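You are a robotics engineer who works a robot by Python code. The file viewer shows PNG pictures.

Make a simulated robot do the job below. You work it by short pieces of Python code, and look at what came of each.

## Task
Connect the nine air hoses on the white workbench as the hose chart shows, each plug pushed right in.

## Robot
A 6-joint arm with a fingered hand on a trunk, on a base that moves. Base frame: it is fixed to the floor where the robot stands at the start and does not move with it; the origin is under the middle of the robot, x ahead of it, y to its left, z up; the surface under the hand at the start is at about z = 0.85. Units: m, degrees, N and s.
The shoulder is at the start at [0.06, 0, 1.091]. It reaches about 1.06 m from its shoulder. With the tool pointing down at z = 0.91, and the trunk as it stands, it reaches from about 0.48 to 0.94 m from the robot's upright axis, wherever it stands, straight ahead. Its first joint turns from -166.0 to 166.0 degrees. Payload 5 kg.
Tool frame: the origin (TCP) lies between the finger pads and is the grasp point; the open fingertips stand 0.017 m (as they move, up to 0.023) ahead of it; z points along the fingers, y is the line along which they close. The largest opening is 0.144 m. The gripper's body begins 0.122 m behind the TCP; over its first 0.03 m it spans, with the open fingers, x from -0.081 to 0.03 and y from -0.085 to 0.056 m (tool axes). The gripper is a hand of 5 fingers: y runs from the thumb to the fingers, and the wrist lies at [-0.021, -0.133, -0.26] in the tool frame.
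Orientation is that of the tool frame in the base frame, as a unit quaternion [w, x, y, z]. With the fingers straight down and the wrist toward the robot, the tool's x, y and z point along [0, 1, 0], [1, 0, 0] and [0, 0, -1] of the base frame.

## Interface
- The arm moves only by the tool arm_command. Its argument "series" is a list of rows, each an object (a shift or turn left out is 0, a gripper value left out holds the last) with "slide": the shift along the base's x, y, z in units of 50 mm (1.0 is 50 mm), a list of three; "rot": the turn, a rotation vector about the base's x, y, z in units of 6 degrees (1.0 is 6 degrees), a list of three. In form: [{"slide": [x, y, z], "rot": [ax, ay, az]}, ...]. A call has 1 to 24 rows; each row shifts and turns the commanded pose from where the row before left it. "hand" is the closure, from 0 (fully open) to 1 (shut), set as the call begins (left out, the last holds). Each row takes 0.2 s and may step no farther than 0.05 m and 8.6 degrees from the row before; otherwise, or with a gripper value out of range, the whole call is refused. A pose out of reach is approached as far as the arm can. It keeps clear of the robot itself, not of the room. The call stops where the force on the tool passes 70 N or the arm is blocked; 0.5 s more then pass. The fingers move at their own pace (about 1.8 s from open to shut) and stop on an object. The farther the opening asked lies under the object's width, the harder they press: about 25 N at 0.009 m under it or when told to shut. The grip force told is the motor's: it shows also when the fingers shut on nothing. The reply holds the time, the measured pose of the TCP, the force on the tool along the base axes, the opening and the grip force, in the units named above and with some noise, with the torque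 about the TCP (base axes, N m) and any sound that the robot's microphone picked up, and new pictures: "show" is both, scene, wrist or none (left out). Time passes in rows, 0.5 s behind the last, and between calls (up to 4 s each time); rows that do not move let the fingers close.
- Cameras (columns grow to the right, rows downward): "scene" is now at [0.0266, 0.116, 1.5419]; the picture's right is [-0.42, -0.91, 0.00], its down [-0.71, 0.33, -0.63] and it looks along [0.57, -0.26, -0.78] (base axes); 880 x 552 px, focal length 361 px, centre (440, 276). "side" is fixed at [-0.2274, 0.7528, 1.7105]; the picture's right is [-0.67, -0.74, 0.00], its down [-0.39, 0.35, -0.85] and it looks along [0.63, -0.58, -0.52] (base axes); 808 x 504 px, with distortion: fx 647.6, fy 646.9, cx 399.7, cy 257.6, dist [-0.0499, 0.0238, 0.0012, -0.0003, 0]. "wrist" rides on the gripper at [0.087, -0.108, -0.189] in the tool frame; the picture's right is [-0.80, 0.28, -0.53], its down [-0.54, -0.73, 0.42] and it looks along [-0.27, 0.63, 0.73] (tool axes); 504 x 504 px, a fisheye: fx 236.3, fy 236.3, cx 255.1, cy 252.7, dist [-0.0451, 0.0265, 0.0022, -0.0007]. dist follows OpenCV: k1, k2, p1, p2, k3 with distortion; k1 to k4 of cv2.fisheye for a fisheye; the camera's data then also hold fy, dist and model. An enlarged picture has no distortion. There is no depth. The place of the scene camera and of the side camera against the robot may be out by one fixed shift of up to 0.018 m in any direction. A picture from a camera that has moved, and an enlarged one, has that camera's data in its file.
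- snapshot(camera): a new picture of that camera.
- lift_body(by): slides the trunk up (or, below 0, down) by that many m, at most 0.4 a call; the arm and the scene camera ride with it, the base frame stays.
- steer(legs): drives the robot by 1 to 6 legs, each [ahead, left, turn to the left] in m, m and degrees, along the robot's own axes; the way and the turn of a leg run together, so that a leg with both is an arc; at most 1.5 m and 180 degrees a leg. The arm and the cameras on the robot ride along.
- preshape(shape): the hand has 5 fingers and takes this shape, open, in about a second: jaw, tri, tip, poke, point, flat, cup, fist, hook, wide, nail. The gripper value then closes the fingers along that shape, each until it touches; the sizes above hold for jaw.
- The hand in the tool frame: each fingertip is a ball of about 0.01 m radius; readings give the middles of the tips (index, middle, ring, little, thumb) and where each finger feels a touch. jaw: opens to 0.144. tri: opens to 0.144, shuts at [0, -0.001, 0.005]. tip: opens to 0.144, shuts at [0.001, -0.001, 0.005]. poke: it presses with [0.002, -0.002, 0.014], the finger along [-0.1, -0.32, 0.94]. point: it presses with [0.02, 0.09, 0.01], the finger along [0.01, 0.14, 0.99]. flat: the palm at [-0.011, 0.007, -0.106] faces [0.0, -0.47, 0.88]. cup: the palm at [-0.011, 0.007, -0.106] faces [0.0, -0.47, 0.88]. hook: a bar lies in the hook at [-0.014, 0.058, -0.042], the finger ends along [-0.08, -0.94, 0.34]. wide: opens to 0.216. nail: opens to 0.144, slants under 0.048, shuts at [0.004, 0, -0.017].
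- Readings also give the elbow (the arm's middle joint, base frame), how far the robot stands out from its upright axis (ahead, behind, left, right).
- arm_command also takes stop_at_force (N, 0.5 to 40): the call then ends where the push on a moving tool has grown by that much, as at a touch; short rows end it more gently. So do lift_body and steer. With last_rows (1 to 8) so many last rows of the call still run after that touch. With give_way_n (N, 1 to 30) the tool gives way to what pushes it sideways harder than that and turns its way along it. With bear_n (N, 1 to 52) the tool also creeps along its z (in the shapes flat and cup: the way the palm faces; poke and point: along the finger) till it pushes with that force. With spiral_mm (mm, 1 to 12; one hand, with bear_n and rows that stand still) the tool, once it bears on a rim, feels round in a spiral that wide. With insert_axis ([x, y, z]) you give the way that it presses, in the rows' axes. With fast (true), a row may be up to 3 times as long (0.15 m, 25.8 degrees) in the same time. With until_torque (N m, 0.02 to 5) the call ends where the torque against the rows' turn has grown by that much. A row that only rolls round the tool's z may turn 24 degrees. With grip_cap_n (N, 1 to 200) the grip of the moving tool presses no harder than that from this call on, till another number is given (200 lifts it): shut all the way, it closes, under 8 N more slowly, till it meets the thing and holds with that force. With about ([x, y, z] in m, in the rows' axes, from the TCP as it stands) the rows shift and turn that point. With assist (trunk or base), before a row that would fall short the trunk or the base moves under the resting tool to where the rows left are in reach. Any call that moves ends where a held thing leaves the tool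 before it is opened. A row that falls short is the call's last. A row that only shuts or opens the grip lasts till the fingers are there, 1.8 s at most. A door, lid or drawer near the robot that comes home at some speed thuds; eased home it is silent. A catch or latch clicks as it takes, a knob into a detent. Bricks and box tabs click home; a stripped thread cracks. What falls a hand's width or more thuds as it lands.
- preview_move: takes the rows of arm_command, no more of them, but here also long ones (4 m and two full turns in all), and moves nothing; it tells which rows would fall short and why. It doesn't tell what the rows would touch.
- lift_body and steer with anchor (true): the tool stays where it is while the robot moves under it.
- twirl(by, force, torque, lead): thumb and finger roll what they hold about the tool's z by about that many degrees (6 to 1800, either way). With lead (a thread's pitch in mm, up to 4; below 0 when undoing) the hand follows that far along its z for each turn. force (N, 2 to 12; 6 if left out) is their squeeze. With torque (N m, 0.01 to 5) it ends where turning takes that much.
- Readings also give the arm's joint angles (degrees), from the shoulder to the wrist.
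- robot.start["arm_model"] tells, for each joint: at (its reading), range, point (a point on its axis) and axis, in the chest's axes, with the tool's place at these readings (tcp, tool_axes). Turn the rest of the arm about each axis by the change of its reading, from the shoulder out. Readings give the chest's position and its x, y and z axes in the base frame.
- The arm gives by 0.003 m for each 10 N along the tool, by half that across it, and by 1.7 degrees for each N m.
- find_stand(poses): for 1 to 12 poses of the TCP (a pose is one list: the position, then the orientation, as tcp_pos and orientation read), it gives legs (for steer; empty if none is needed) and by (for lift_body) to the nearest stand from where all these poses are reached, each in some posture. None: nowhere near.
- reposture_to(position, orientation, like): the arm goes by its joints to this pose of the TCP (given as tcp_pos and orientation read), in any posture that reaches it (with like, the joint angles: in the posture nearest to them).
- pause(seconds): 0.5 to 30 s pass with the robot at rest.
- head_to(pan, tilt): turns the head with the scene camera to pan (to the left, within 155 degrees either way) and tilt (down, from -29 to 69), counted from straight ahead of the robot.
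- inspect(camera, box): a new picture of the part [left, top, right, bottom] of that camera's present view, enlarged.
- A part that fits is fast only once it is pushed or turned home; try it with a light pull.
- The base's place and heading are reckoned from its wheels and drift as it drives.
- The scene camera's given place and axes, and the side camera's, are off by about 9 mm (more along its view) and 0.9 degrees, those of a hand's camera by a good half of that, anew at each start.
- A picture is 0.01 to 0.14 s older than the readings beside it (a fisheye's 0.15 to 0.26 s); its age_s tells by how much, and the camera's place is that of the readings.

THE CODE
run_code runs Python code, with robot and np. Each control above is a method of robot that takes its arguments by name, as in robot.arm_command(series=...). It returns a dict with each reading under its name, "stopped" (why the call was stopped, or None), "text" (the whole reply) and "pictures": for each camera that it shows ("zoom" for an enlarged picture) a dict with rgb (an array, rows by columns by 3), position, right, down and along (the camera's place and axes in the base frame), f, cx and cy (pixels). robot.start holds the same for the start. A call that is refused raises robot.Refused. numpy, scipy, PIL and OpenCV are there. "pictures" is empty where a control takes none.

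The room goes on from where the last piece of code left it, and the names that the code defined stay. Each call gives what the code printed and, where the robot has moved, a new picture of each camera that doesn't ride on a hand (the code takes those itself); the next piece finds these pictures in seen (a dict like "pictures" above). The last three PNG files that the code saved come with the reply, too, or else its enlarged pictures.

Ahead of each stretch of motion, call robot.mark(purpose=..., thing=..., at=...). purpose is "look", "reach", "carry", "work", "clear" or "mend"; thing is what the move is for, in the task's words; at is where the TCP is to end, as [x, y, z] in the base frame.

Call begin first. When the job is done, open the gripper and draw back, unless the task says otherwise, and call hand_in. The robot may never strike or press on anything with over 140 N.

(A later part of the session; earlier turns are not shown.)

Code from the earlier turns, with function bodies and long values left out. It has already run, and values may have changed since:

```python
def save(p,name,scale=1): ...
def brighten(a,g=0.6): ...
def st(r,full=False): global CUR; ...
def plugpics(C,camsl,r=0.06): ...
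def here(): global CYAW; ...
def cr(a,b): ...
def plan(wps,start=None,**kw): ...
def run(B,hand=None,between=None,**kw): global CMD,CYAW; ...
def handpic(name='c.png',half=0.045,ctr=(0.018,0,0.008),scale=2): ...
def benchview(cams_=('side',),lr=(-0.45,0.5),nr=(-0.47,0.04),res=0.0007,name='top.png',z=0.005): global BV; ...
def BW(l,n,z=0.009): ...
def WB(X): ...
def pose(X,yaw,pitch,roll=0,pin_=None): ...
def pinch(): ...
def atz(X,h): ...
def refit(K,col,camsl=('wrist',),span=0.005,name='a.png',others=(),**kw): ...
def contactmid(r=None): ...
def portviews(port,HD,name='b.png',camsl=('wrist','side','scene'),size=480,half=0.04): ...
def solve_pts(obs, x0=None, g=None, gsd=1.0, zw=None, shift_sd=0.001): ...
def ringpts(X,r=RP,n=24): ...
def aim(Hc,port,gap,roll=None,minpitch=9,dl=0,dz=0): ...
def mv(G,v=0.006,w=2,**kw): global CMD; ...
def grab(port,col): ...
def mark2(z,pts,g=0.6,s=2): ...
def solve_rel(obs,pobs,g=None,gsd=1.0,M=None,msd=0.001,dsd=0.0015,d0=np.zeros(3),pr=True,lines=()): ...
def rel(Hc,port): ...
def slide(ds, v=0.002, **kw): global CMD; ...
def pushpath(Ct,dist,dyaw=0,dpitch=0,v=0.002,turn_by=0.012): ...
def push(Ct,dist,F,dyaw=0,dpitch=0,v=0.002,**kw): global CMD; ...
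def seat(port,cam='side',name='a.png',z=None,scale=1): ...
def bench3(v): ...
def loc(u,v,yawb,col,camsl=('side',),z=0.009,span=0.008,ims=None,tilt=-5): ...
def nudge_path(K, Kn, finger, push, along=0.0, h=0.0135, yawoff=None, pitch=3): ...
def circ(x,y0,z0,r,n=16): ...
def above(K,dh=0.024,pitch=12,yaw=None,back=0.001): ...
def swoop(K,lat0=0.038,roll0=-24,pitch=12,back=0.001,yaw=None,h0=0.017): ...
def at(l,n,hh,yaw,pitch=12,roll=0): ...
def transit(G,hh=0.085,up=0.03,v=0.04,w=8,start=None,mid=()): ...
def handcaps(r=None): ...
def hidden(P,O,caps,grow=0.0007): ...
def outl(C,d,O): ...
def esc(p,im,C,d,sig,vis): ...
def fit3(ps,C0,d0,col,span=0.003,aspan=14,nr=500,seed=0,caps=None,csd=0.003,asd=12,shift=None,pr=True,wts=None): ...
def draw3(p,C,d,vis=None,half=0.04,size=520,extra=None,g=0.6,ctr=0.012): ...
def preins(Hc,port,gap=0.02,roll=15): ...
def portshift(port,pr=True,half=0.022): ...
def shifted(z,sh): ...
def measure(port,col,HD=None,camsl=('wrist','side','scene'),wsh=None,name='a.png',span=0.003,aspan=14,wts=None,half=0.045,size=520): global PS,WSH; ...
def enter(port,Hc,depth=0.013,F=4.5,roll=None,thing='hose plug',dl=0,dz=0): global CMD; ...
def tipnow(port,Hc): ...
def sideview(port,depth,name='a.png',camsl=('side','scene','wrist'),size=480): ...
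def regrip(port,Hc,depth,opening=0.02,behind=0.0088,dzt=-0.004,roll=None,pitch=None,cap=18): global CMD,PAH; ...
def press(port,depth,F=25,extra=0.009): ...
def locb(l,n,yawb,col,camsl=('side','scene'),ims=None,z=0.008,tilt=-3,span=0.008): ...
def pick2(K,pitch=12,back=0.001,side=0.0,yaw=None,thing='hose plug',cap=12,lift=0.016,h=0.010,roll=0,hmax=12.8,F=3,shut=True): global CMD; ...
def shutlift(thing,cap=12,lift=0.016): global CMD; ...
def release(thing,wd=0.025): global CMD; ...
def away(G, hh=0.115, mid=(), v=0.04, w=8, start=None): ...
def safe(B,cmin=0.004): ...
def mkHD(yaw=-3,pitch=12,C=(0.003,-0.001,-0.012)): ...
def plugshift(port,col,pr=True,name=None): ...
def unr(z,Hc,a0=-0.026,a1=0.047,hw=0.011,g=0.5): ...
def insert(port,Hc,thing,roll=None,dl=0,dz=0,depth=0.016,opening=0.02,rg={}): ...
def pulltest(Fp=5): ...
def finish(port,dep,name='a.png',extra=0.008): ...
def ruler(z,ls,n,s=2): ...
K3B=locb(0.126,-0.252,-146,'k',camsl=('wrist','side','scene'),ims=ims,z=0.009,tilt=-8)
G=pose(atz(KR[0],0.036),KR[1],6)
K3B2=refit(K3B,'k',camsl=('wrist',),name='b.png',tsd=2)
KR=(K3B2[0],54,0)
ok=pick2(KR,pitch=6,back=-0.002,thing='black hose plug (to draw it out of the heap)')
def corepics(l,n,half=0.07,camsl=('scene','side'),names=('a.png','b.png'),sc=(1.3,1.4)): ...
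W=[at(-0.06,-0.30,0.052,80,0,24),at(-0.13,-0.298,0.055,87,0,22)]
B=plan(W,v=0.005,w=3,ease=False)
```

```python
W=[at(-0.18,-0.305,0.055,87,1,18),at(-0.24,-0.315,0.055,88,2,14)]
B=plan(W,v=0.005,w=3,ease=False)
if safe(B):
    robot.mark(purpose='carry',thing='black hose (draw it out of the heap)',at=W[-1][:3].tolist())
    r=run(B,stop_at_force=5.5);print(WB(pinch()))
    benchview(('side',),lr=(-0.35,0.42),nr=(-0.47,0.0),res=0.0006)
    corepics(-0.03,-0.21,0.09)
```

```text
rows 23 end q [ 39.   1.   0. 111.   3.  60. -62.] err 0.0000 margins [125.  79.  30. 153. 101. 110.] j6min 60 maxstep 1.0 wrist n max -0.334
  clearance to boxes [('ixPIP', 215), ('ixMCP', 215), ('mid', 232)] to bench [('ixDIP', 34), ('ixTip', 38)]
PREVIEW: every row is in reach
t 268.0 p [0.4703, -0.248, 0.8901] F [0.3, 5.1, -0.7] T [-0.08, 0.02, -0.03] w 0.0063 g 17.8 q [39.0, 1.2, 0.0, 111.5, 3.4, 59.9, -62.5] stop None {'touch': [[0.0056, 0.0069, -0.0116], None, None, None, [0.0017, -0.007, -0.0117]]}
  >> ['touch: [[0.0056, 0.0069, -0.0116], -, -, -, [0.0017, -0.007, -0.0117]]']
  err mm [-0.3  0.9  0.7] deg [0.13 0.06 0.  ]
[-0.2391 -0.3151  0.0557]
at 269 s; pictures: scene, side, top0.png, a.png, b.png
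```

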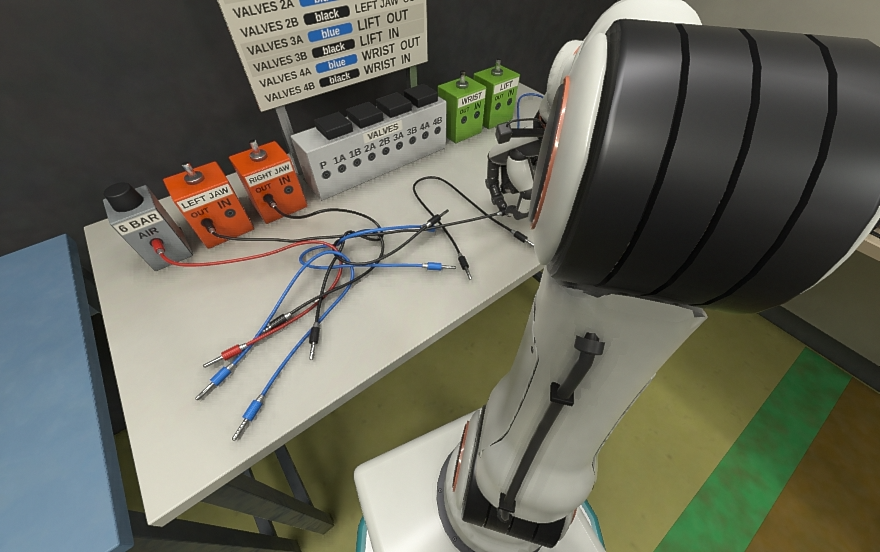

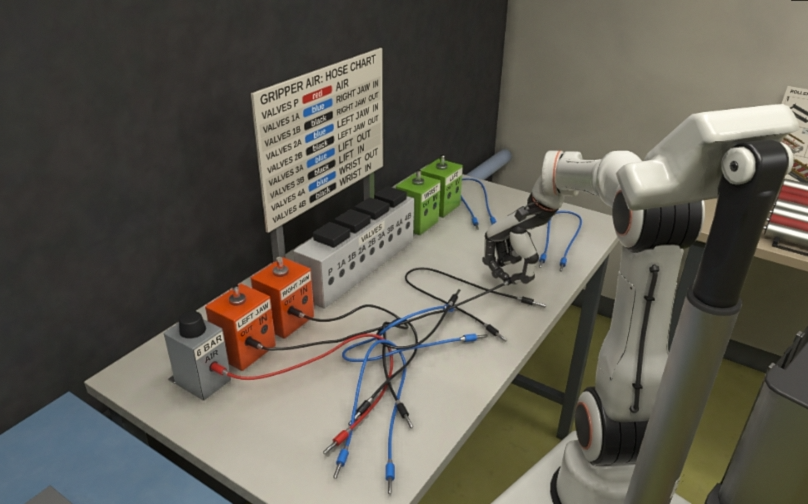

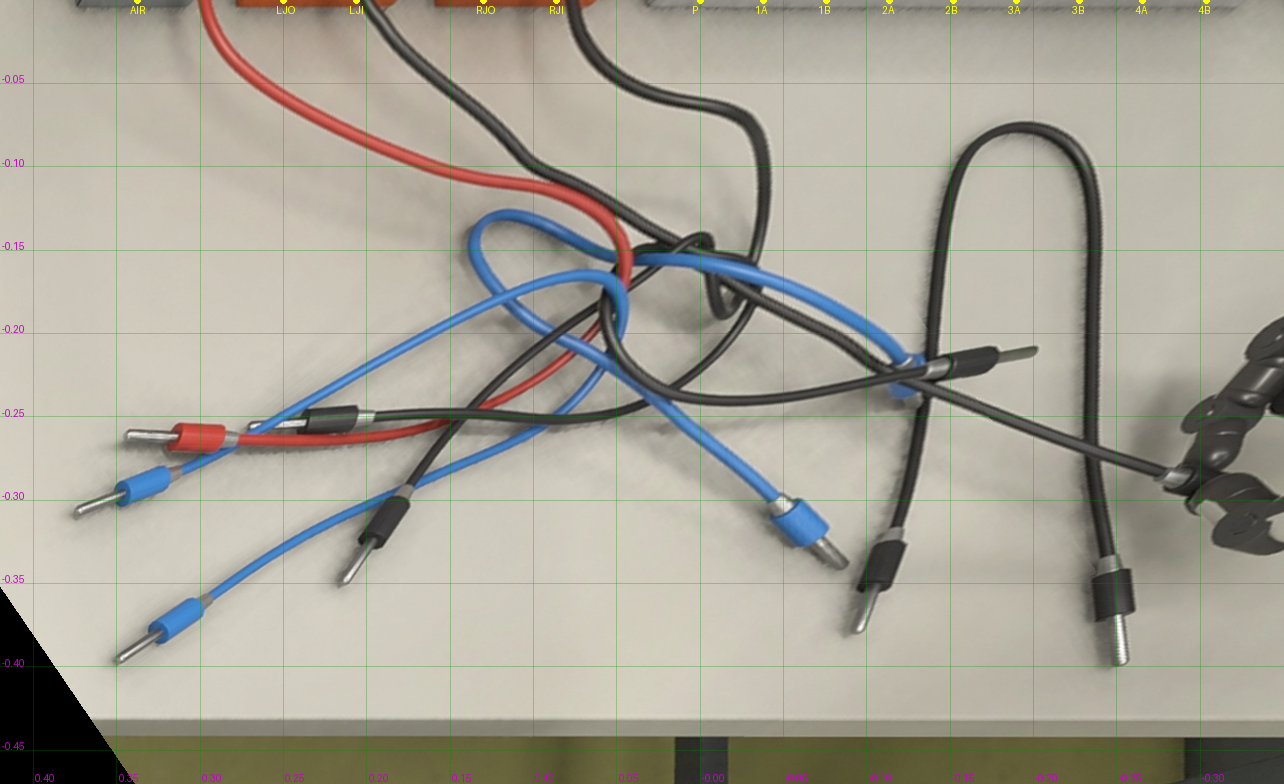

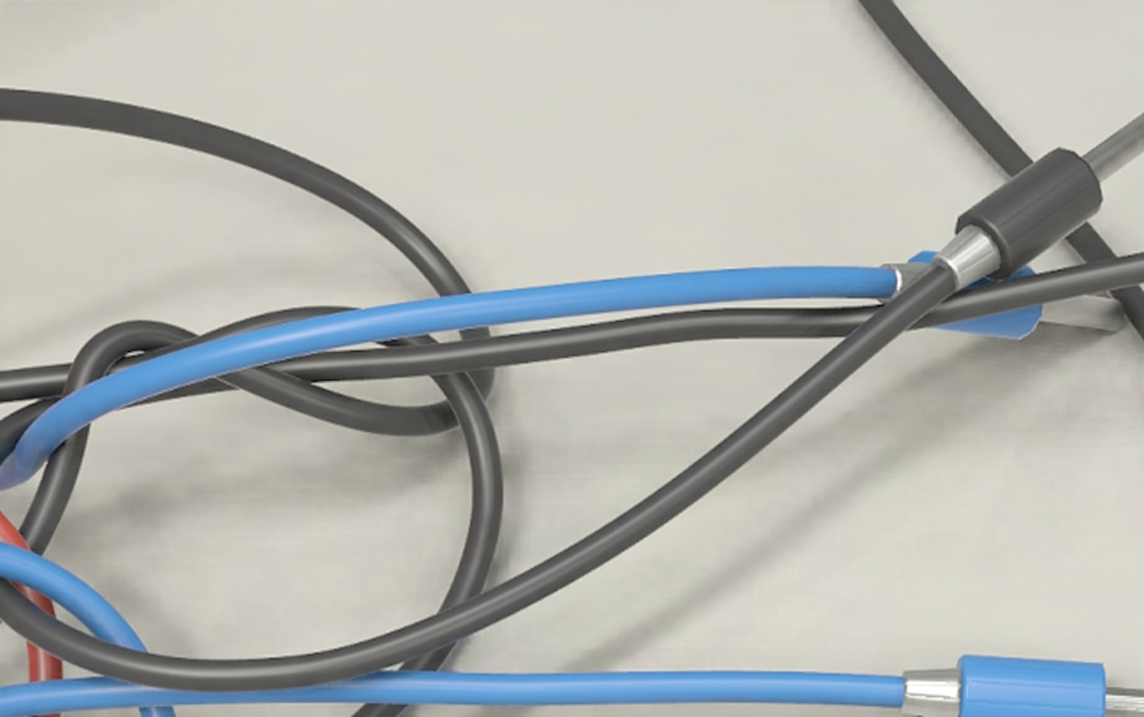

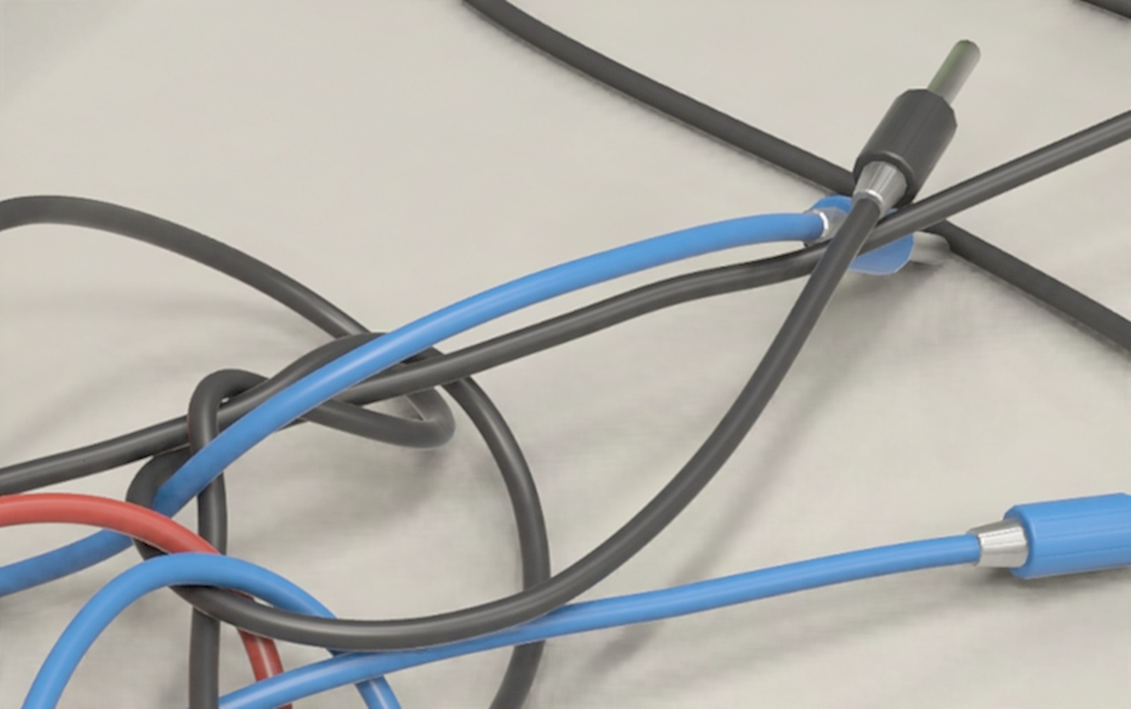

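```python
W=[at(-0.30,-0.32,0.053,89,3,10),at(-0.36,-0.325,0.05,90,3,6)]
B=plan(W,v=0.0052,w=3,ease=False)
if safe(B):
    robot.mark(purpose='carry',thing='black hose (draw it out of the heap)',at=W[-1][:3].tolist())
    r=run(B,stop_at_force=6);print(WB(pinch()))
    benchview(('side',),lr=(-0.45,0.40),nr=(-0.47,0.0),res=0.00065)
    corepics(-0.03,-0.2,0.09)
```

```text
rows 24 end q [ 51.  14.   0.  99.  15.  62. -83.] err 0.0000 margins [113.  85.  35. 149. 102.  89.] j6min 60 maxstep 1.0 wrist n max -0.391
  clearance to boxes [('ixPIP', 235), ('ixMCP', 242), ('mid', 252)] to bench [('ixTip', 38), ('ixDIP', 41)]
PREVIEW: every row is in reach
t 274.1 p [0.4897, -0.3694, 0.8848] F [0.6, 2.7, -0.6] T [-0.05, 0.0, 0.0] w 0.0062 g 18.0 q [51.3, 14.1, 0.0, 98.5, 15.2, 62.7, -83.4] stop None {'touch': [[0.0039, 0.0054, -0.0123], None, None, None, [0.0008, -0.0065, -0.0125]]}
  >> ['touch: [[0.0039, 0.0054, -0.0123], -, -, -, [0.0008, -0.0065, -0.0125]]']
  err mm [-0.9 -1.6  0.7] deg [0.17 0.09 0.16]
[-0.3613 -0.3262  0.0507]
at 275 s; pictures: scene, side, top0.png, a.png, b.png
```

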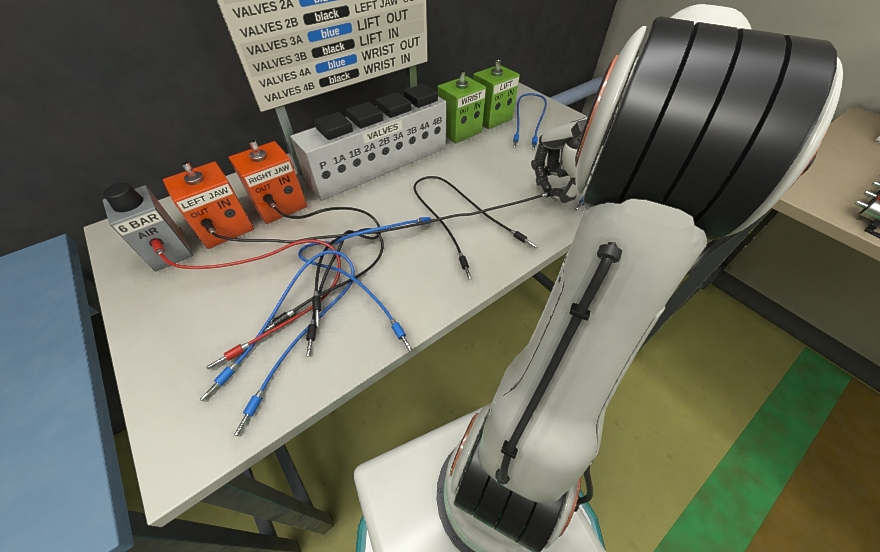

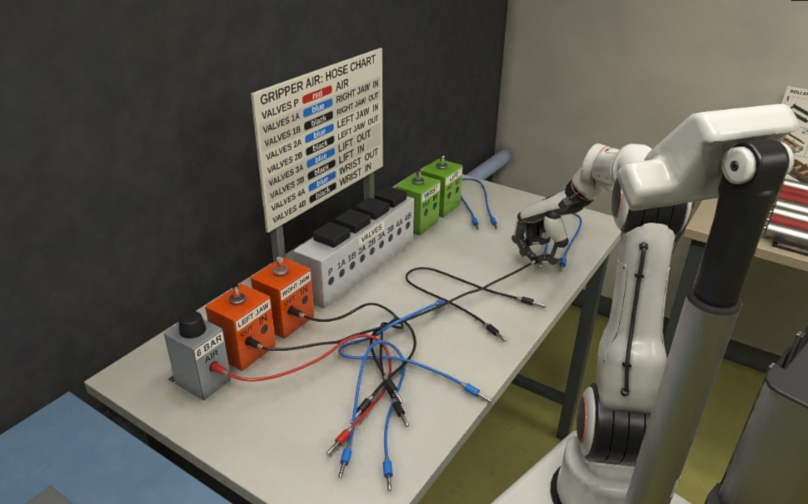

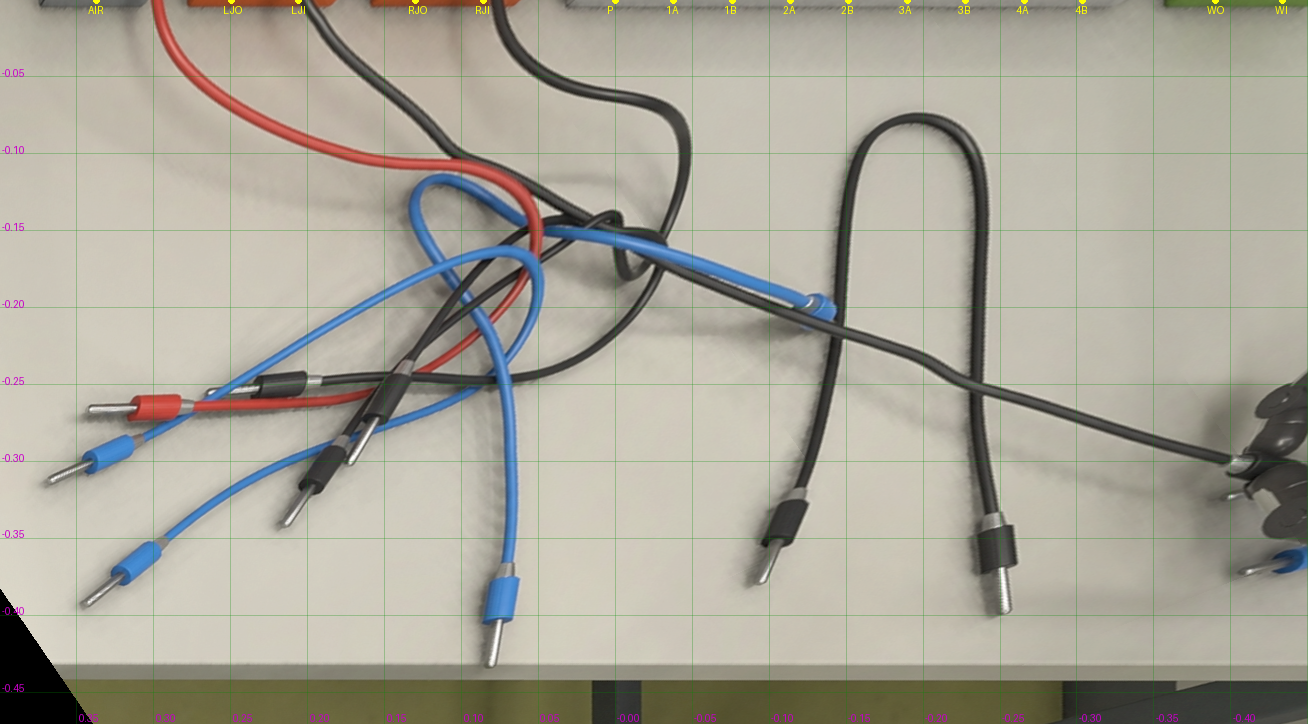

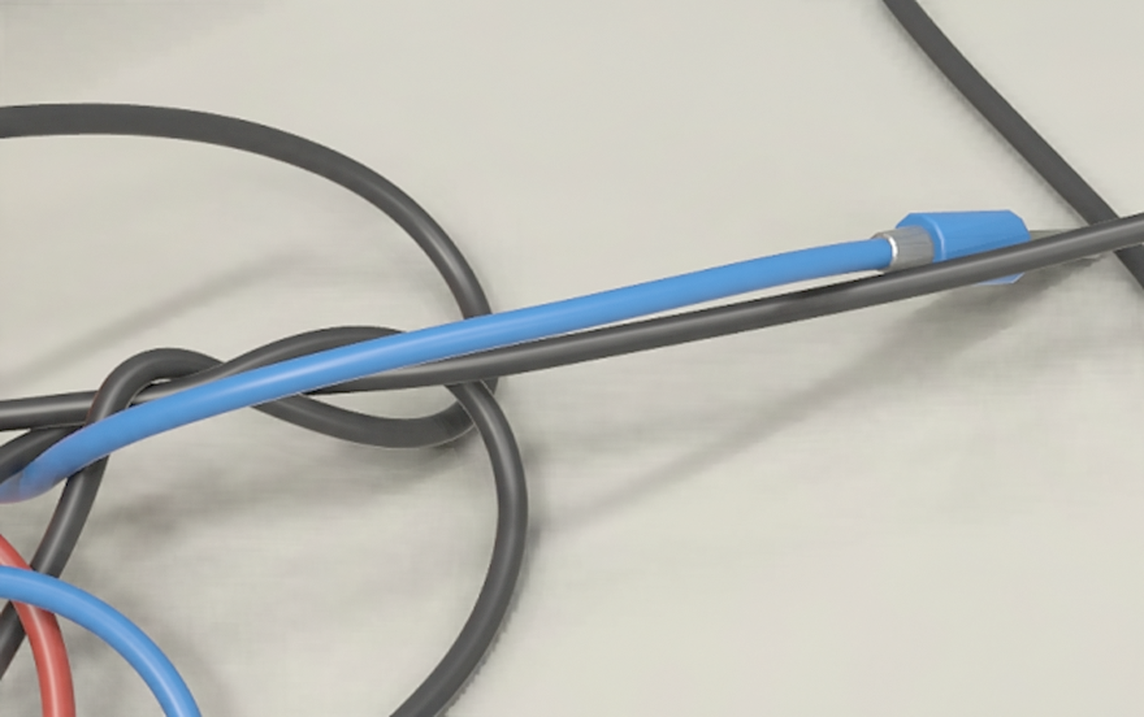

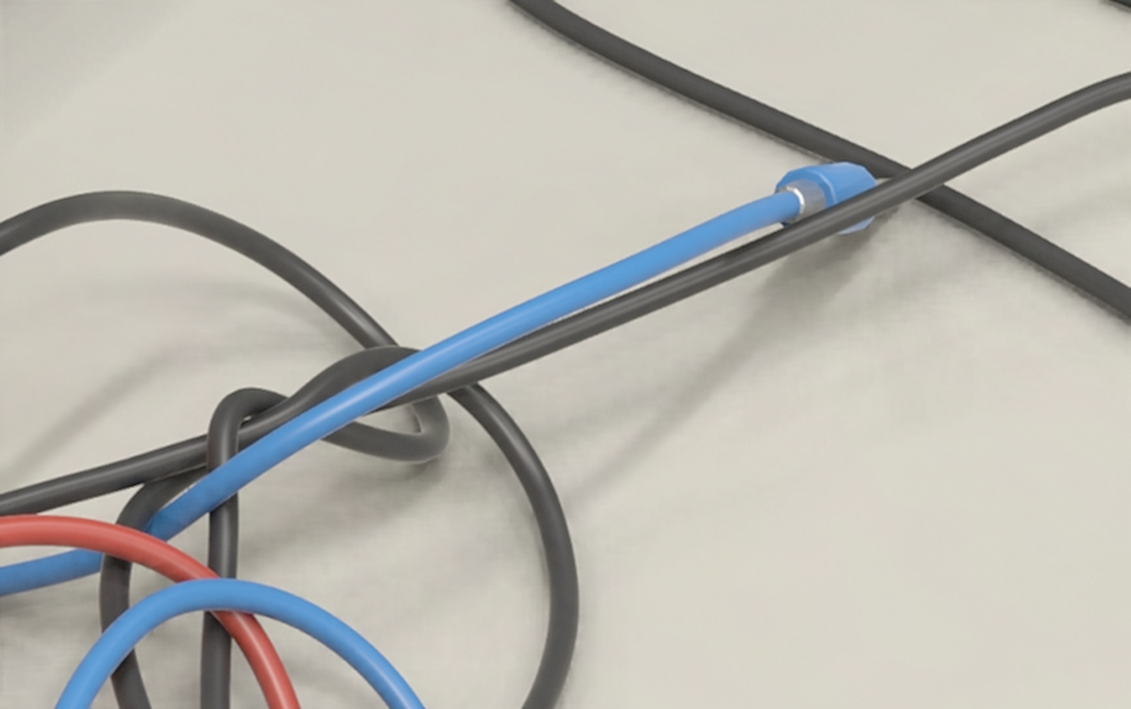

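```python
import inspect
o=benchview(('side','scene'),(-0.62,0.46),(-0.46,0.03),0.0008)
print(here(),WB(pinch()))
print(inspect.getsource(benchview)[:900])
```

```text
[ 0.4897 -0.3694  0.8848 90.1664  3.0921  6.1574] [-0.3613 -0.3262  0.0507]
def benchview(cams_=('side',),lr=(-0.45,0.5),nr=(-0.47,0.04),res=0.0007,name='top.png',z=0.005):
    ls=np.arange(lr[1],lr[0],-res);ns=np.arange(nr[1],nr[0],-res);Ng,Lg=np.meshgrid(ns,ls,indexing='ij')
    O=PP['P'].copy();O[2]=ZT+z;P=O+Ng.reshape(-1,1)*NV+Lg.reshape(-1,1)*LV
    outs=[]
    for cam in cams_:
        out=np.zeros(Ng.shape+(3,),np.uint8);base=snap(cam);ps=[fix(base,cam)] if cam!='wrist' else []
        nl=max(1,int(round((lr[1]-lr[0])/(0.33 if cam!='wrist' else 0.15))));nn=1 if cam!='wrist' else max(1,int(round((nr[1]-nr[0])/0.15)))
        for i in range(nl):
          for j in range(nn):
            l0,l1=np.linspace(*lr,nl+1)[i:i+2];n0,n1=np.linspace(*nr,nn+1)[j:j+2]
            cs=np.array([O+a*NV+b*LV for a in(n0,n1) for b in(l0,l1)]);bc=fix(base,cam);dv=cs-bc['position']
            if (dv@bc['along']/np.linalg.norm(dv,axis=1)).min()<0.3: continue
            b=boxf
at 275 s; pictures: top0.png, top1.png
```

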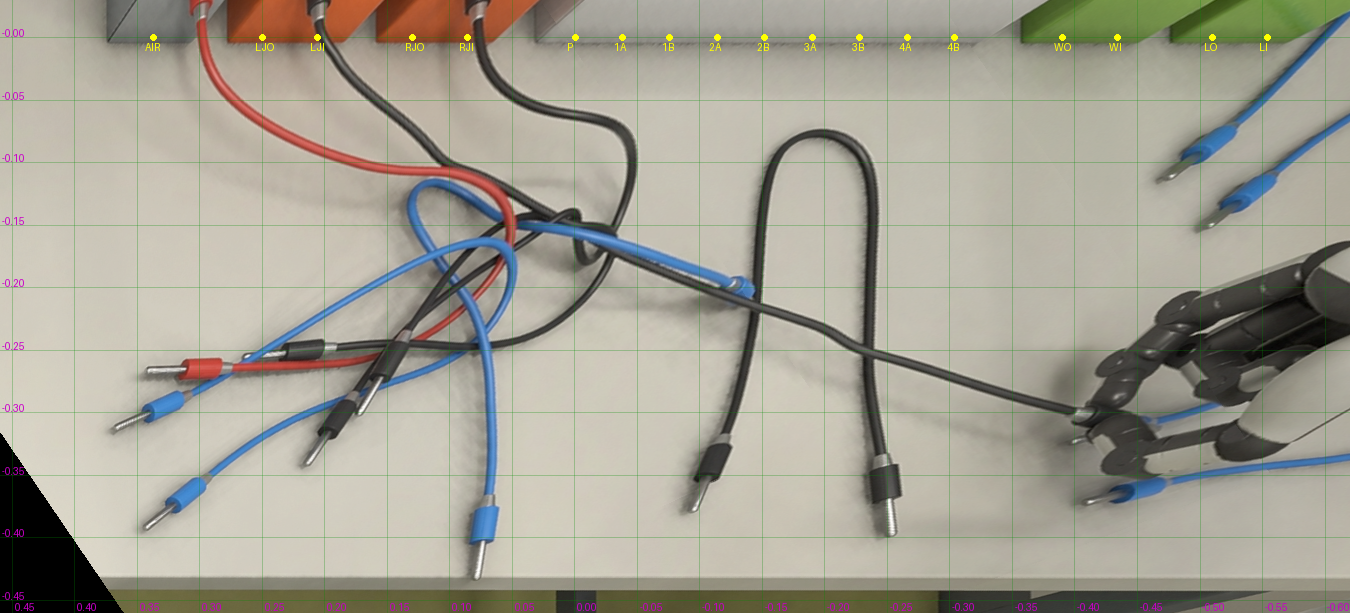

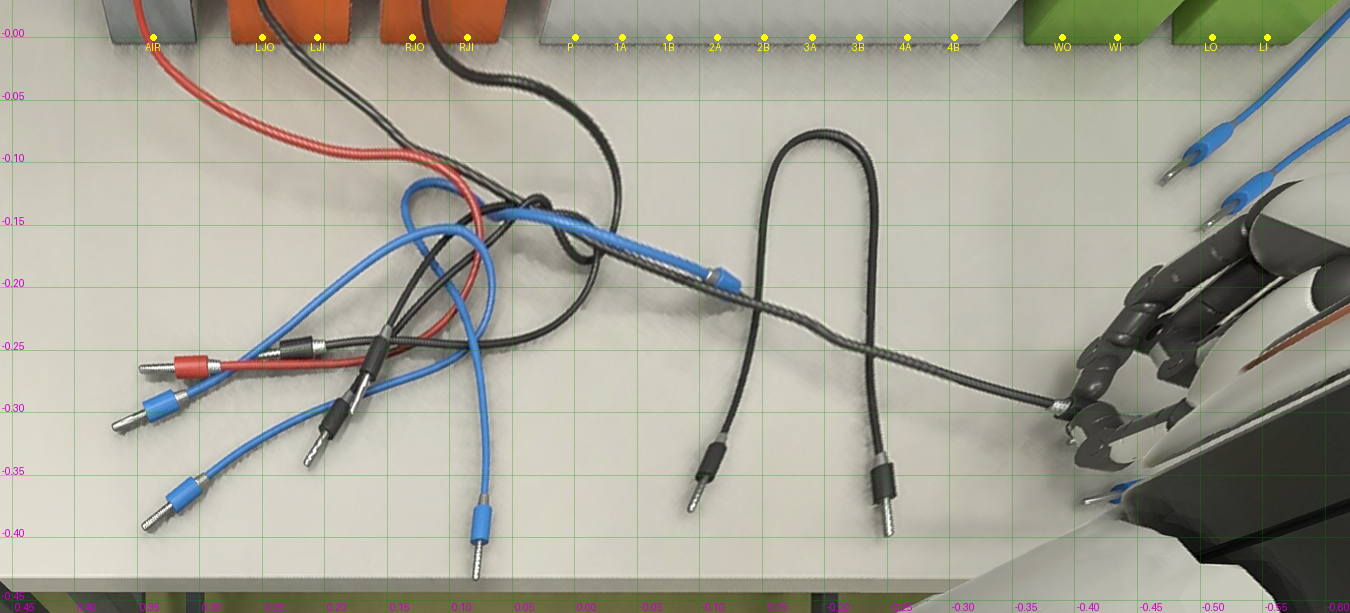

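```python
corepics(0.04,-0.18,half=0.085)
```

```text
at 275 s; pictures: a.png, b.png
```

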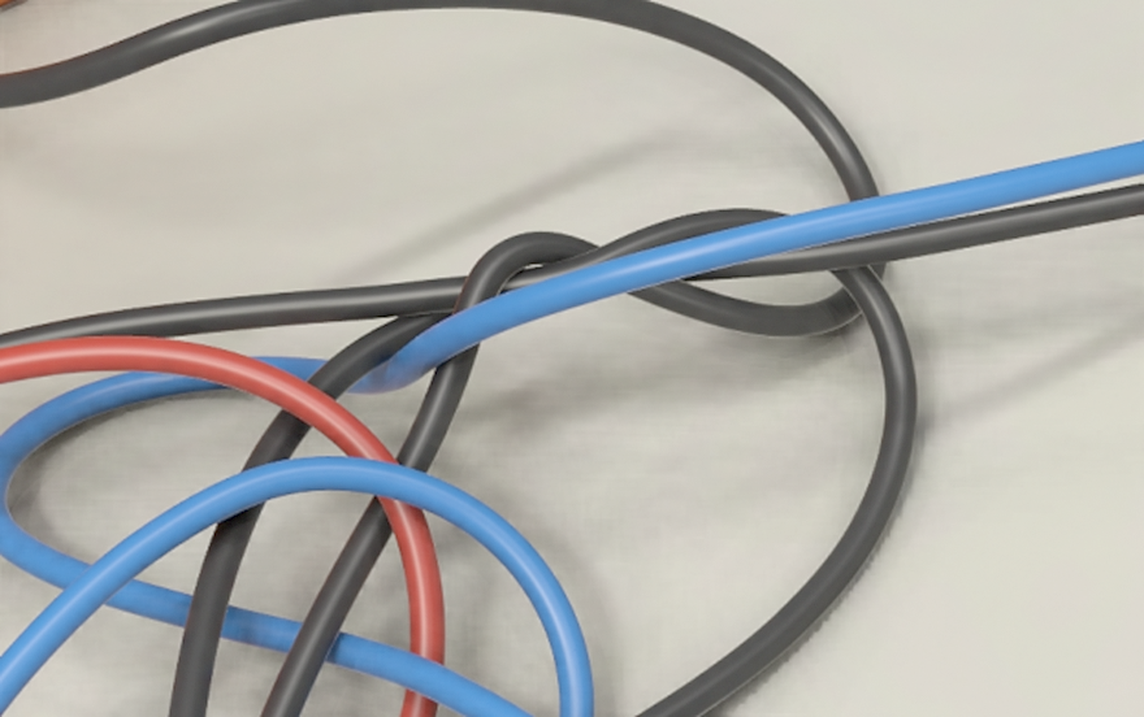

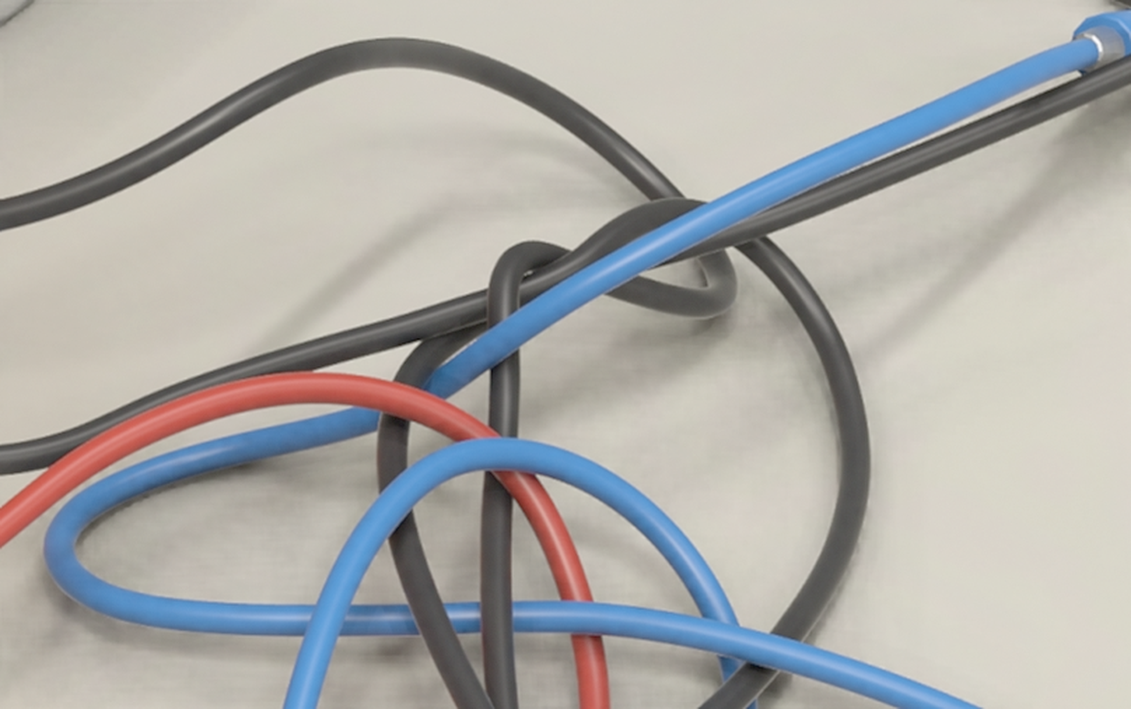

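```python
CMD=None
G=at(-0.455,-0.335,0.062,86,3,6)
B=plan([G],v=0.005,ease=False)
if safe(B):
    robot.mark(purpose='work',thing='black hose, drawn out of the heap',at=G[:3].tolist())
    r=run(B,stop_at_force=6)
    corepics(0.04,-0.18,half=0.1)
```

```text
rows 19 end q [ 56.  26.   0.  81.  11.  69. -82.] err 0.0000 margins [108.  92.  49. 149.  95.  89.] j6min 63 maxstep 1.0 wrist n max -0.437
  clearance to boxes [('ixPIP', 249), ('ixMCP', 264), ('mid', 266)] to bench [('ixTip', 39), ('thTip', 43)]
PREVIEW: every row is in reach
t 280.2 p [0.503, -0.4593, 0.8967] F [0.5, 1.3, 0.2] T [-0.01, -0.02, 0.03] w 0.0061 g 17.8 q [55.5, 25.0, 0.0, 81.4, 11.3, 68.7, -81.9] stop None {'touch': [[0.0024, 0.0057, -0.0122], None, None, None, [0.0003, -0.007, -0.0119]]}
  >> ['touch: [[0.0024, 0.0057, -0.0122], -, -, -, [0.0003, -0.007, -0.0119]]']
  err mm [0.7 3.3 0.6] deg [ 0.01 -0.12 -0.06]
at 280 s; pictures: scene, side, a.png, b.png
```

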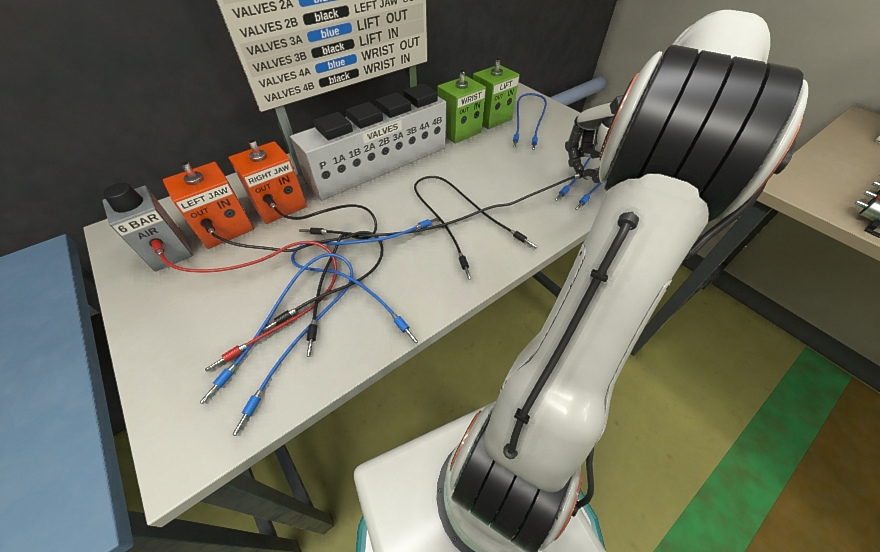

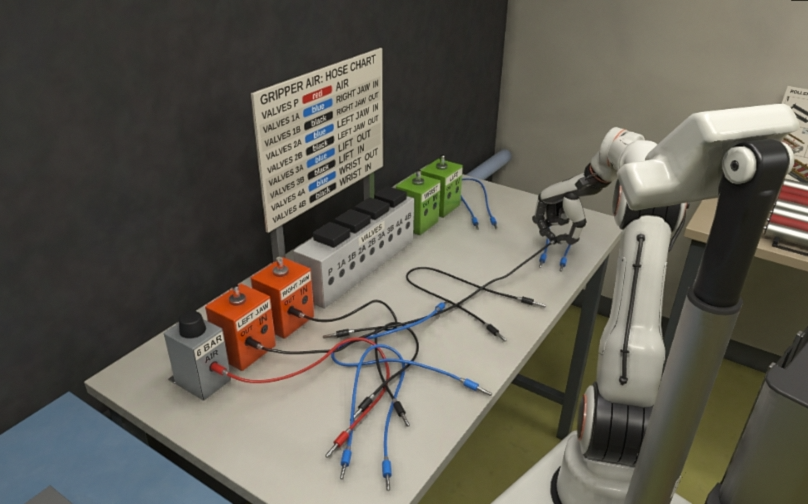

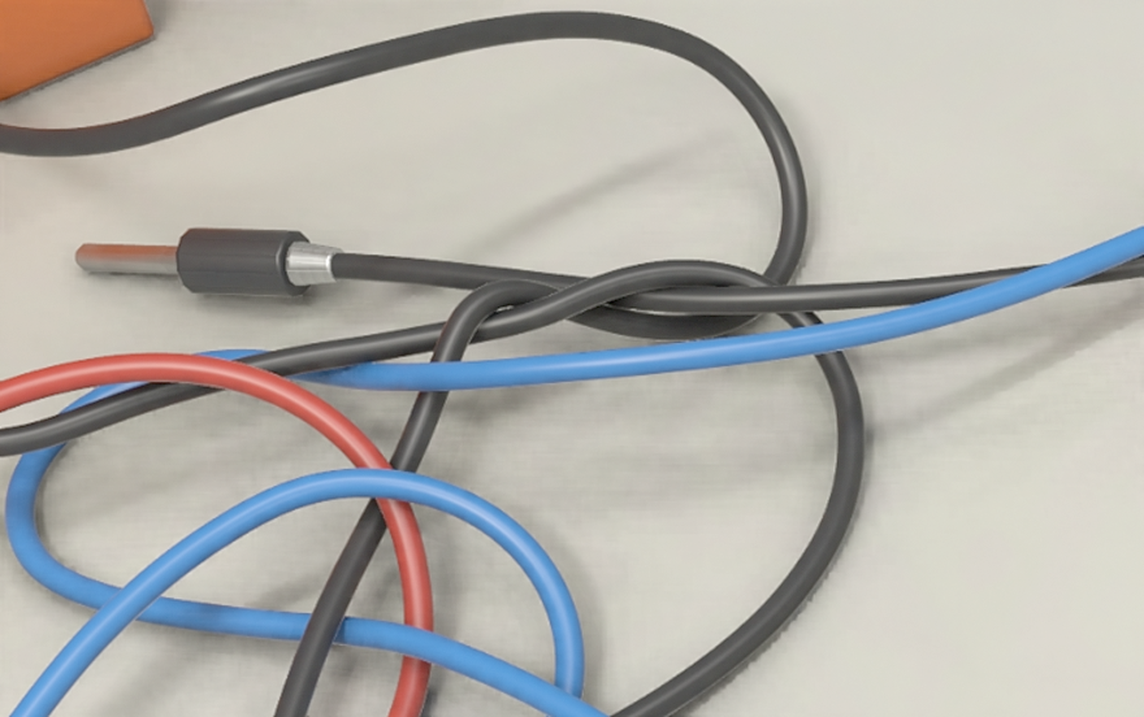

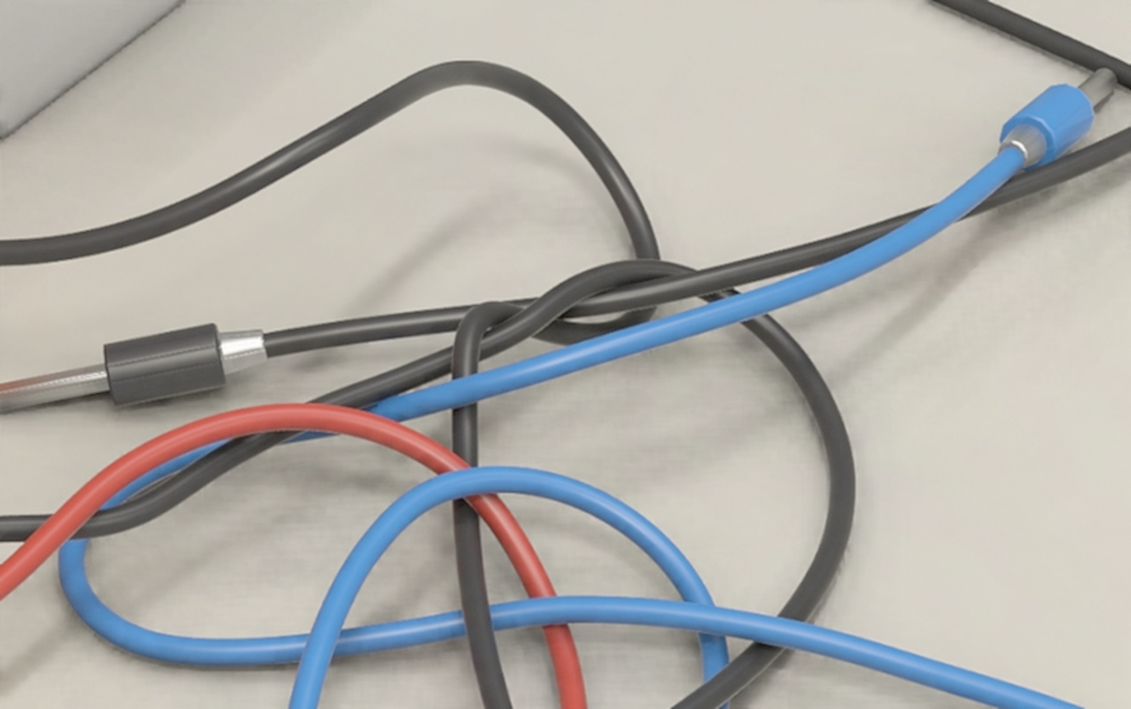

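```python
G=at(-0.555,-0.335,0.075,82,3,6)
B=plan([G],v=0.005,ease=False)
if safe(B):
    robot.mark(purpose='work',thing='black hose, drawn out of the heap',at=G[:3].tolist())
    r=run(B,stop_at_force=6)
    corepics(0.0,-0.17,half=0.1);print(WB(pinch()))
```

```text
rows 21 end q [ 58.  42.   0.  52.   4.  81. -79.] err 0.0000 margins [106.  76.  50. 153.  83.  90.] j6min 69 maxstep 2.0 wrist n max -0.447
  clearance to boxes [('ixPIP', 259), ('ixMCP', 273), ('mid', 277)] to bench [('ixTip', 51), ('thTip', 54)]
PREVIEW: every row is in reach
t 284.9 p [0.5262, -0.5592, 0.9082] F [0.9, 2.5, -1.0] T [-0.07, -0.01, 0.01] w 0.0061 g 18.7 q [58.5, 42.1, 0.0, 53.1, 4.5, 80.6, -79.0] stop None {'touch': [[0.0035, 0.0063, -0.0122], None, None, None, [0.0015, -0.0074, -0.0127]]}
  >> ['touch: [[0.0035, 0.0063, -0.0122], -, -, -, [0.0015, -0.0074, -0.0127]]']
  err mm [ 1.2  0.7 -0.9] deg [ 0.04  0.25 -0.16]
[-0.5547 -0.3337  0.0742]
at 285 s; pictures: scene, side, a.png, b.png
```

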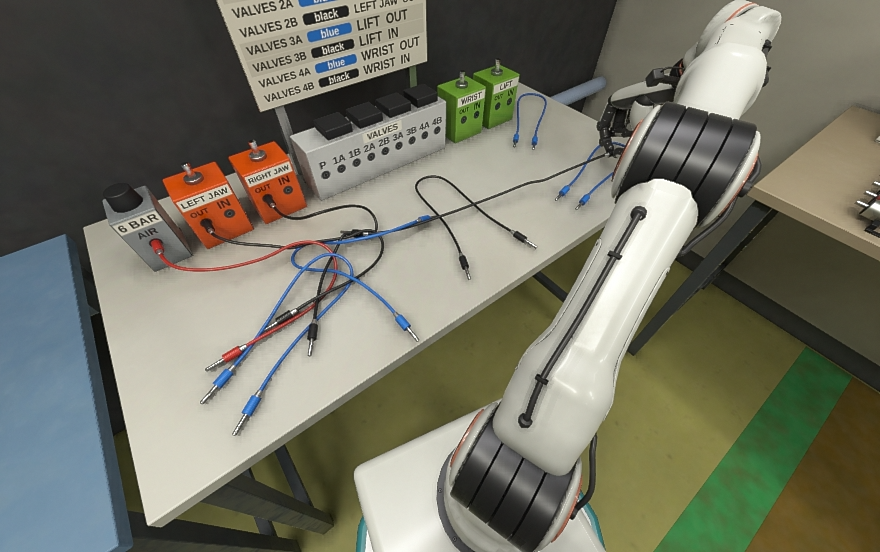

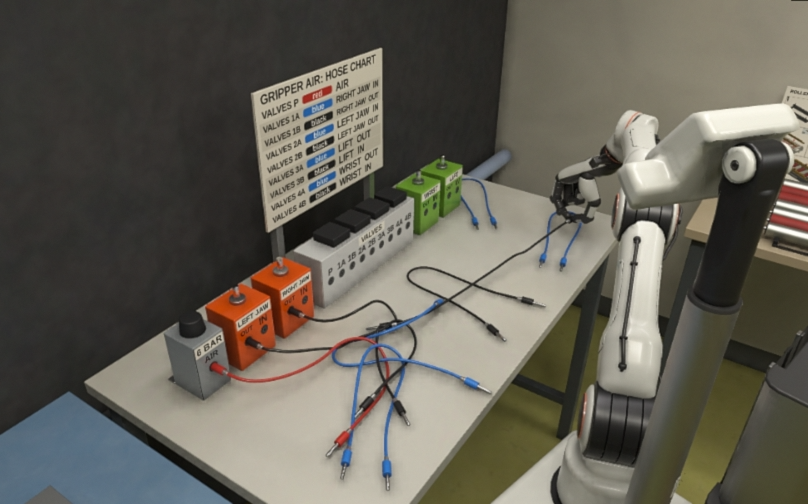

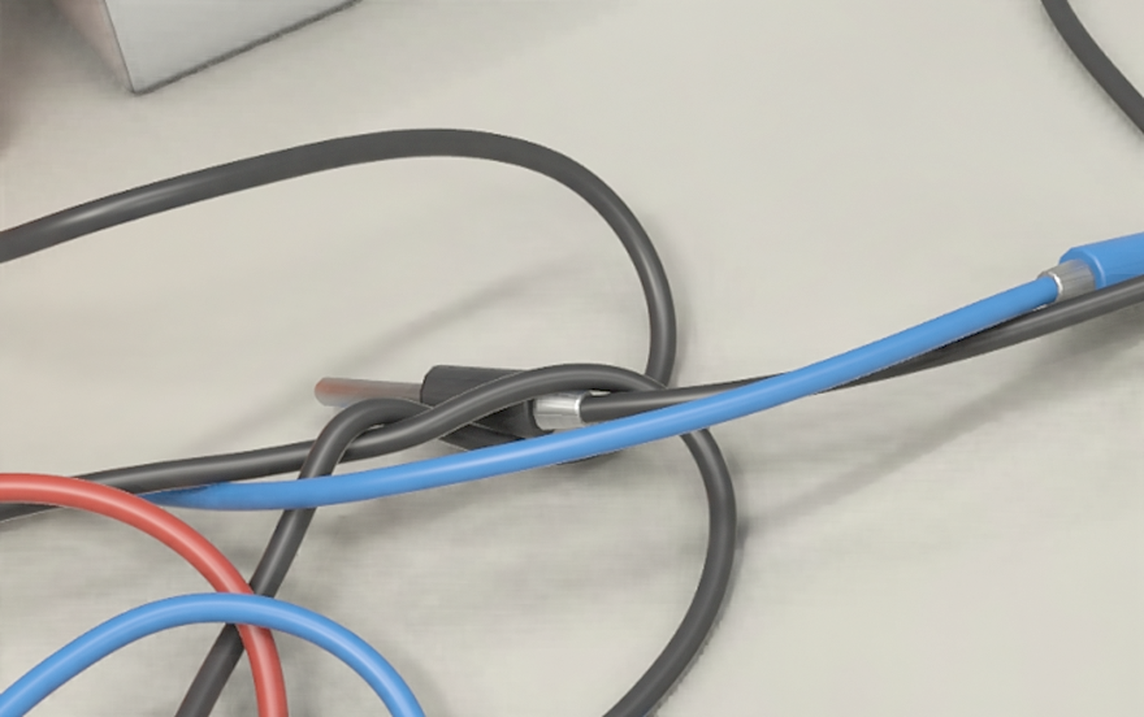

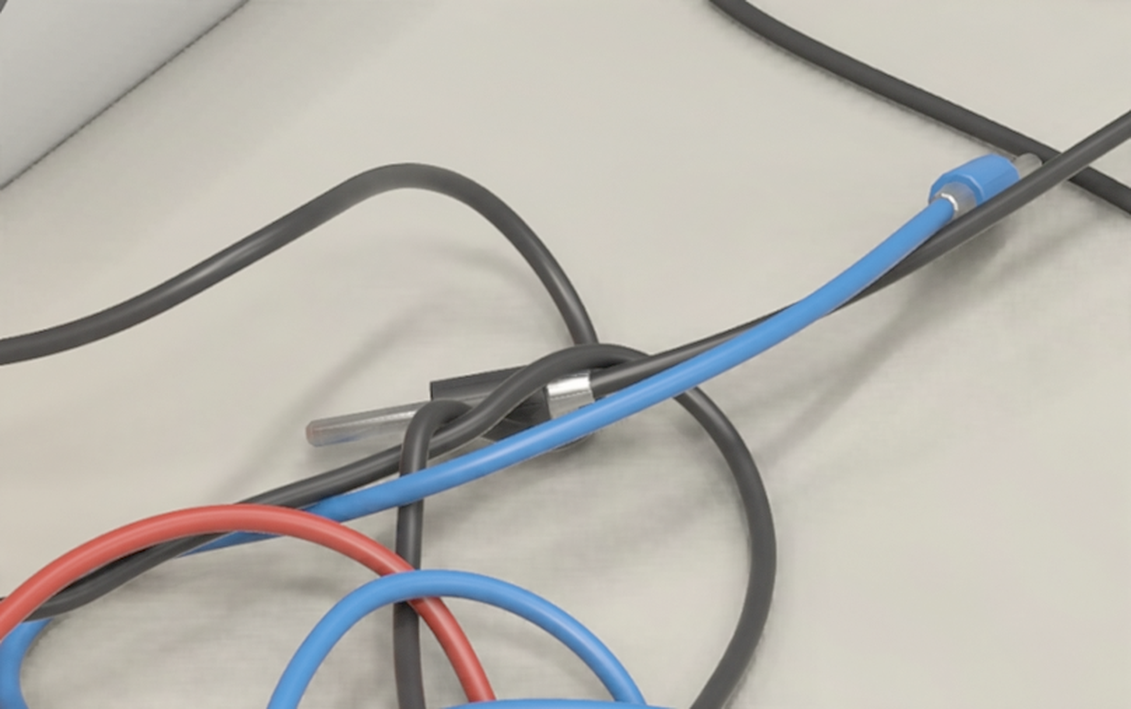

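```python
G=at(-0.615,-0.335,0.14,66,3,6)
B=plan([G],v=0.005,ease=False)
if safe(B):
    robot.mark(purpose='work',thing='black hose, drawn out of the heap',at=G[:3].tolist())
    r=run(B,stop_at_force=6)
    corepics(-0.03,-0.17,half=0.1);print(WB(pinch()))
```

```text
rows 18 end q [ 59.  60.   0.  12. -11. 100. -62.] err 0.0021 margins [105.  58.  10. 153.  64.  93.] j6min 81 maxstep 8.0 wrist n max -0.442
  clearance to boxes [('ixPIP', 260), ('ixMCP', 275), ('ixDIP', 279)] to bench [('ixTip', 63), ('thTip', 67)]
PREVIEW: every row is in reach
at 285 s; pictures: scene, side
```

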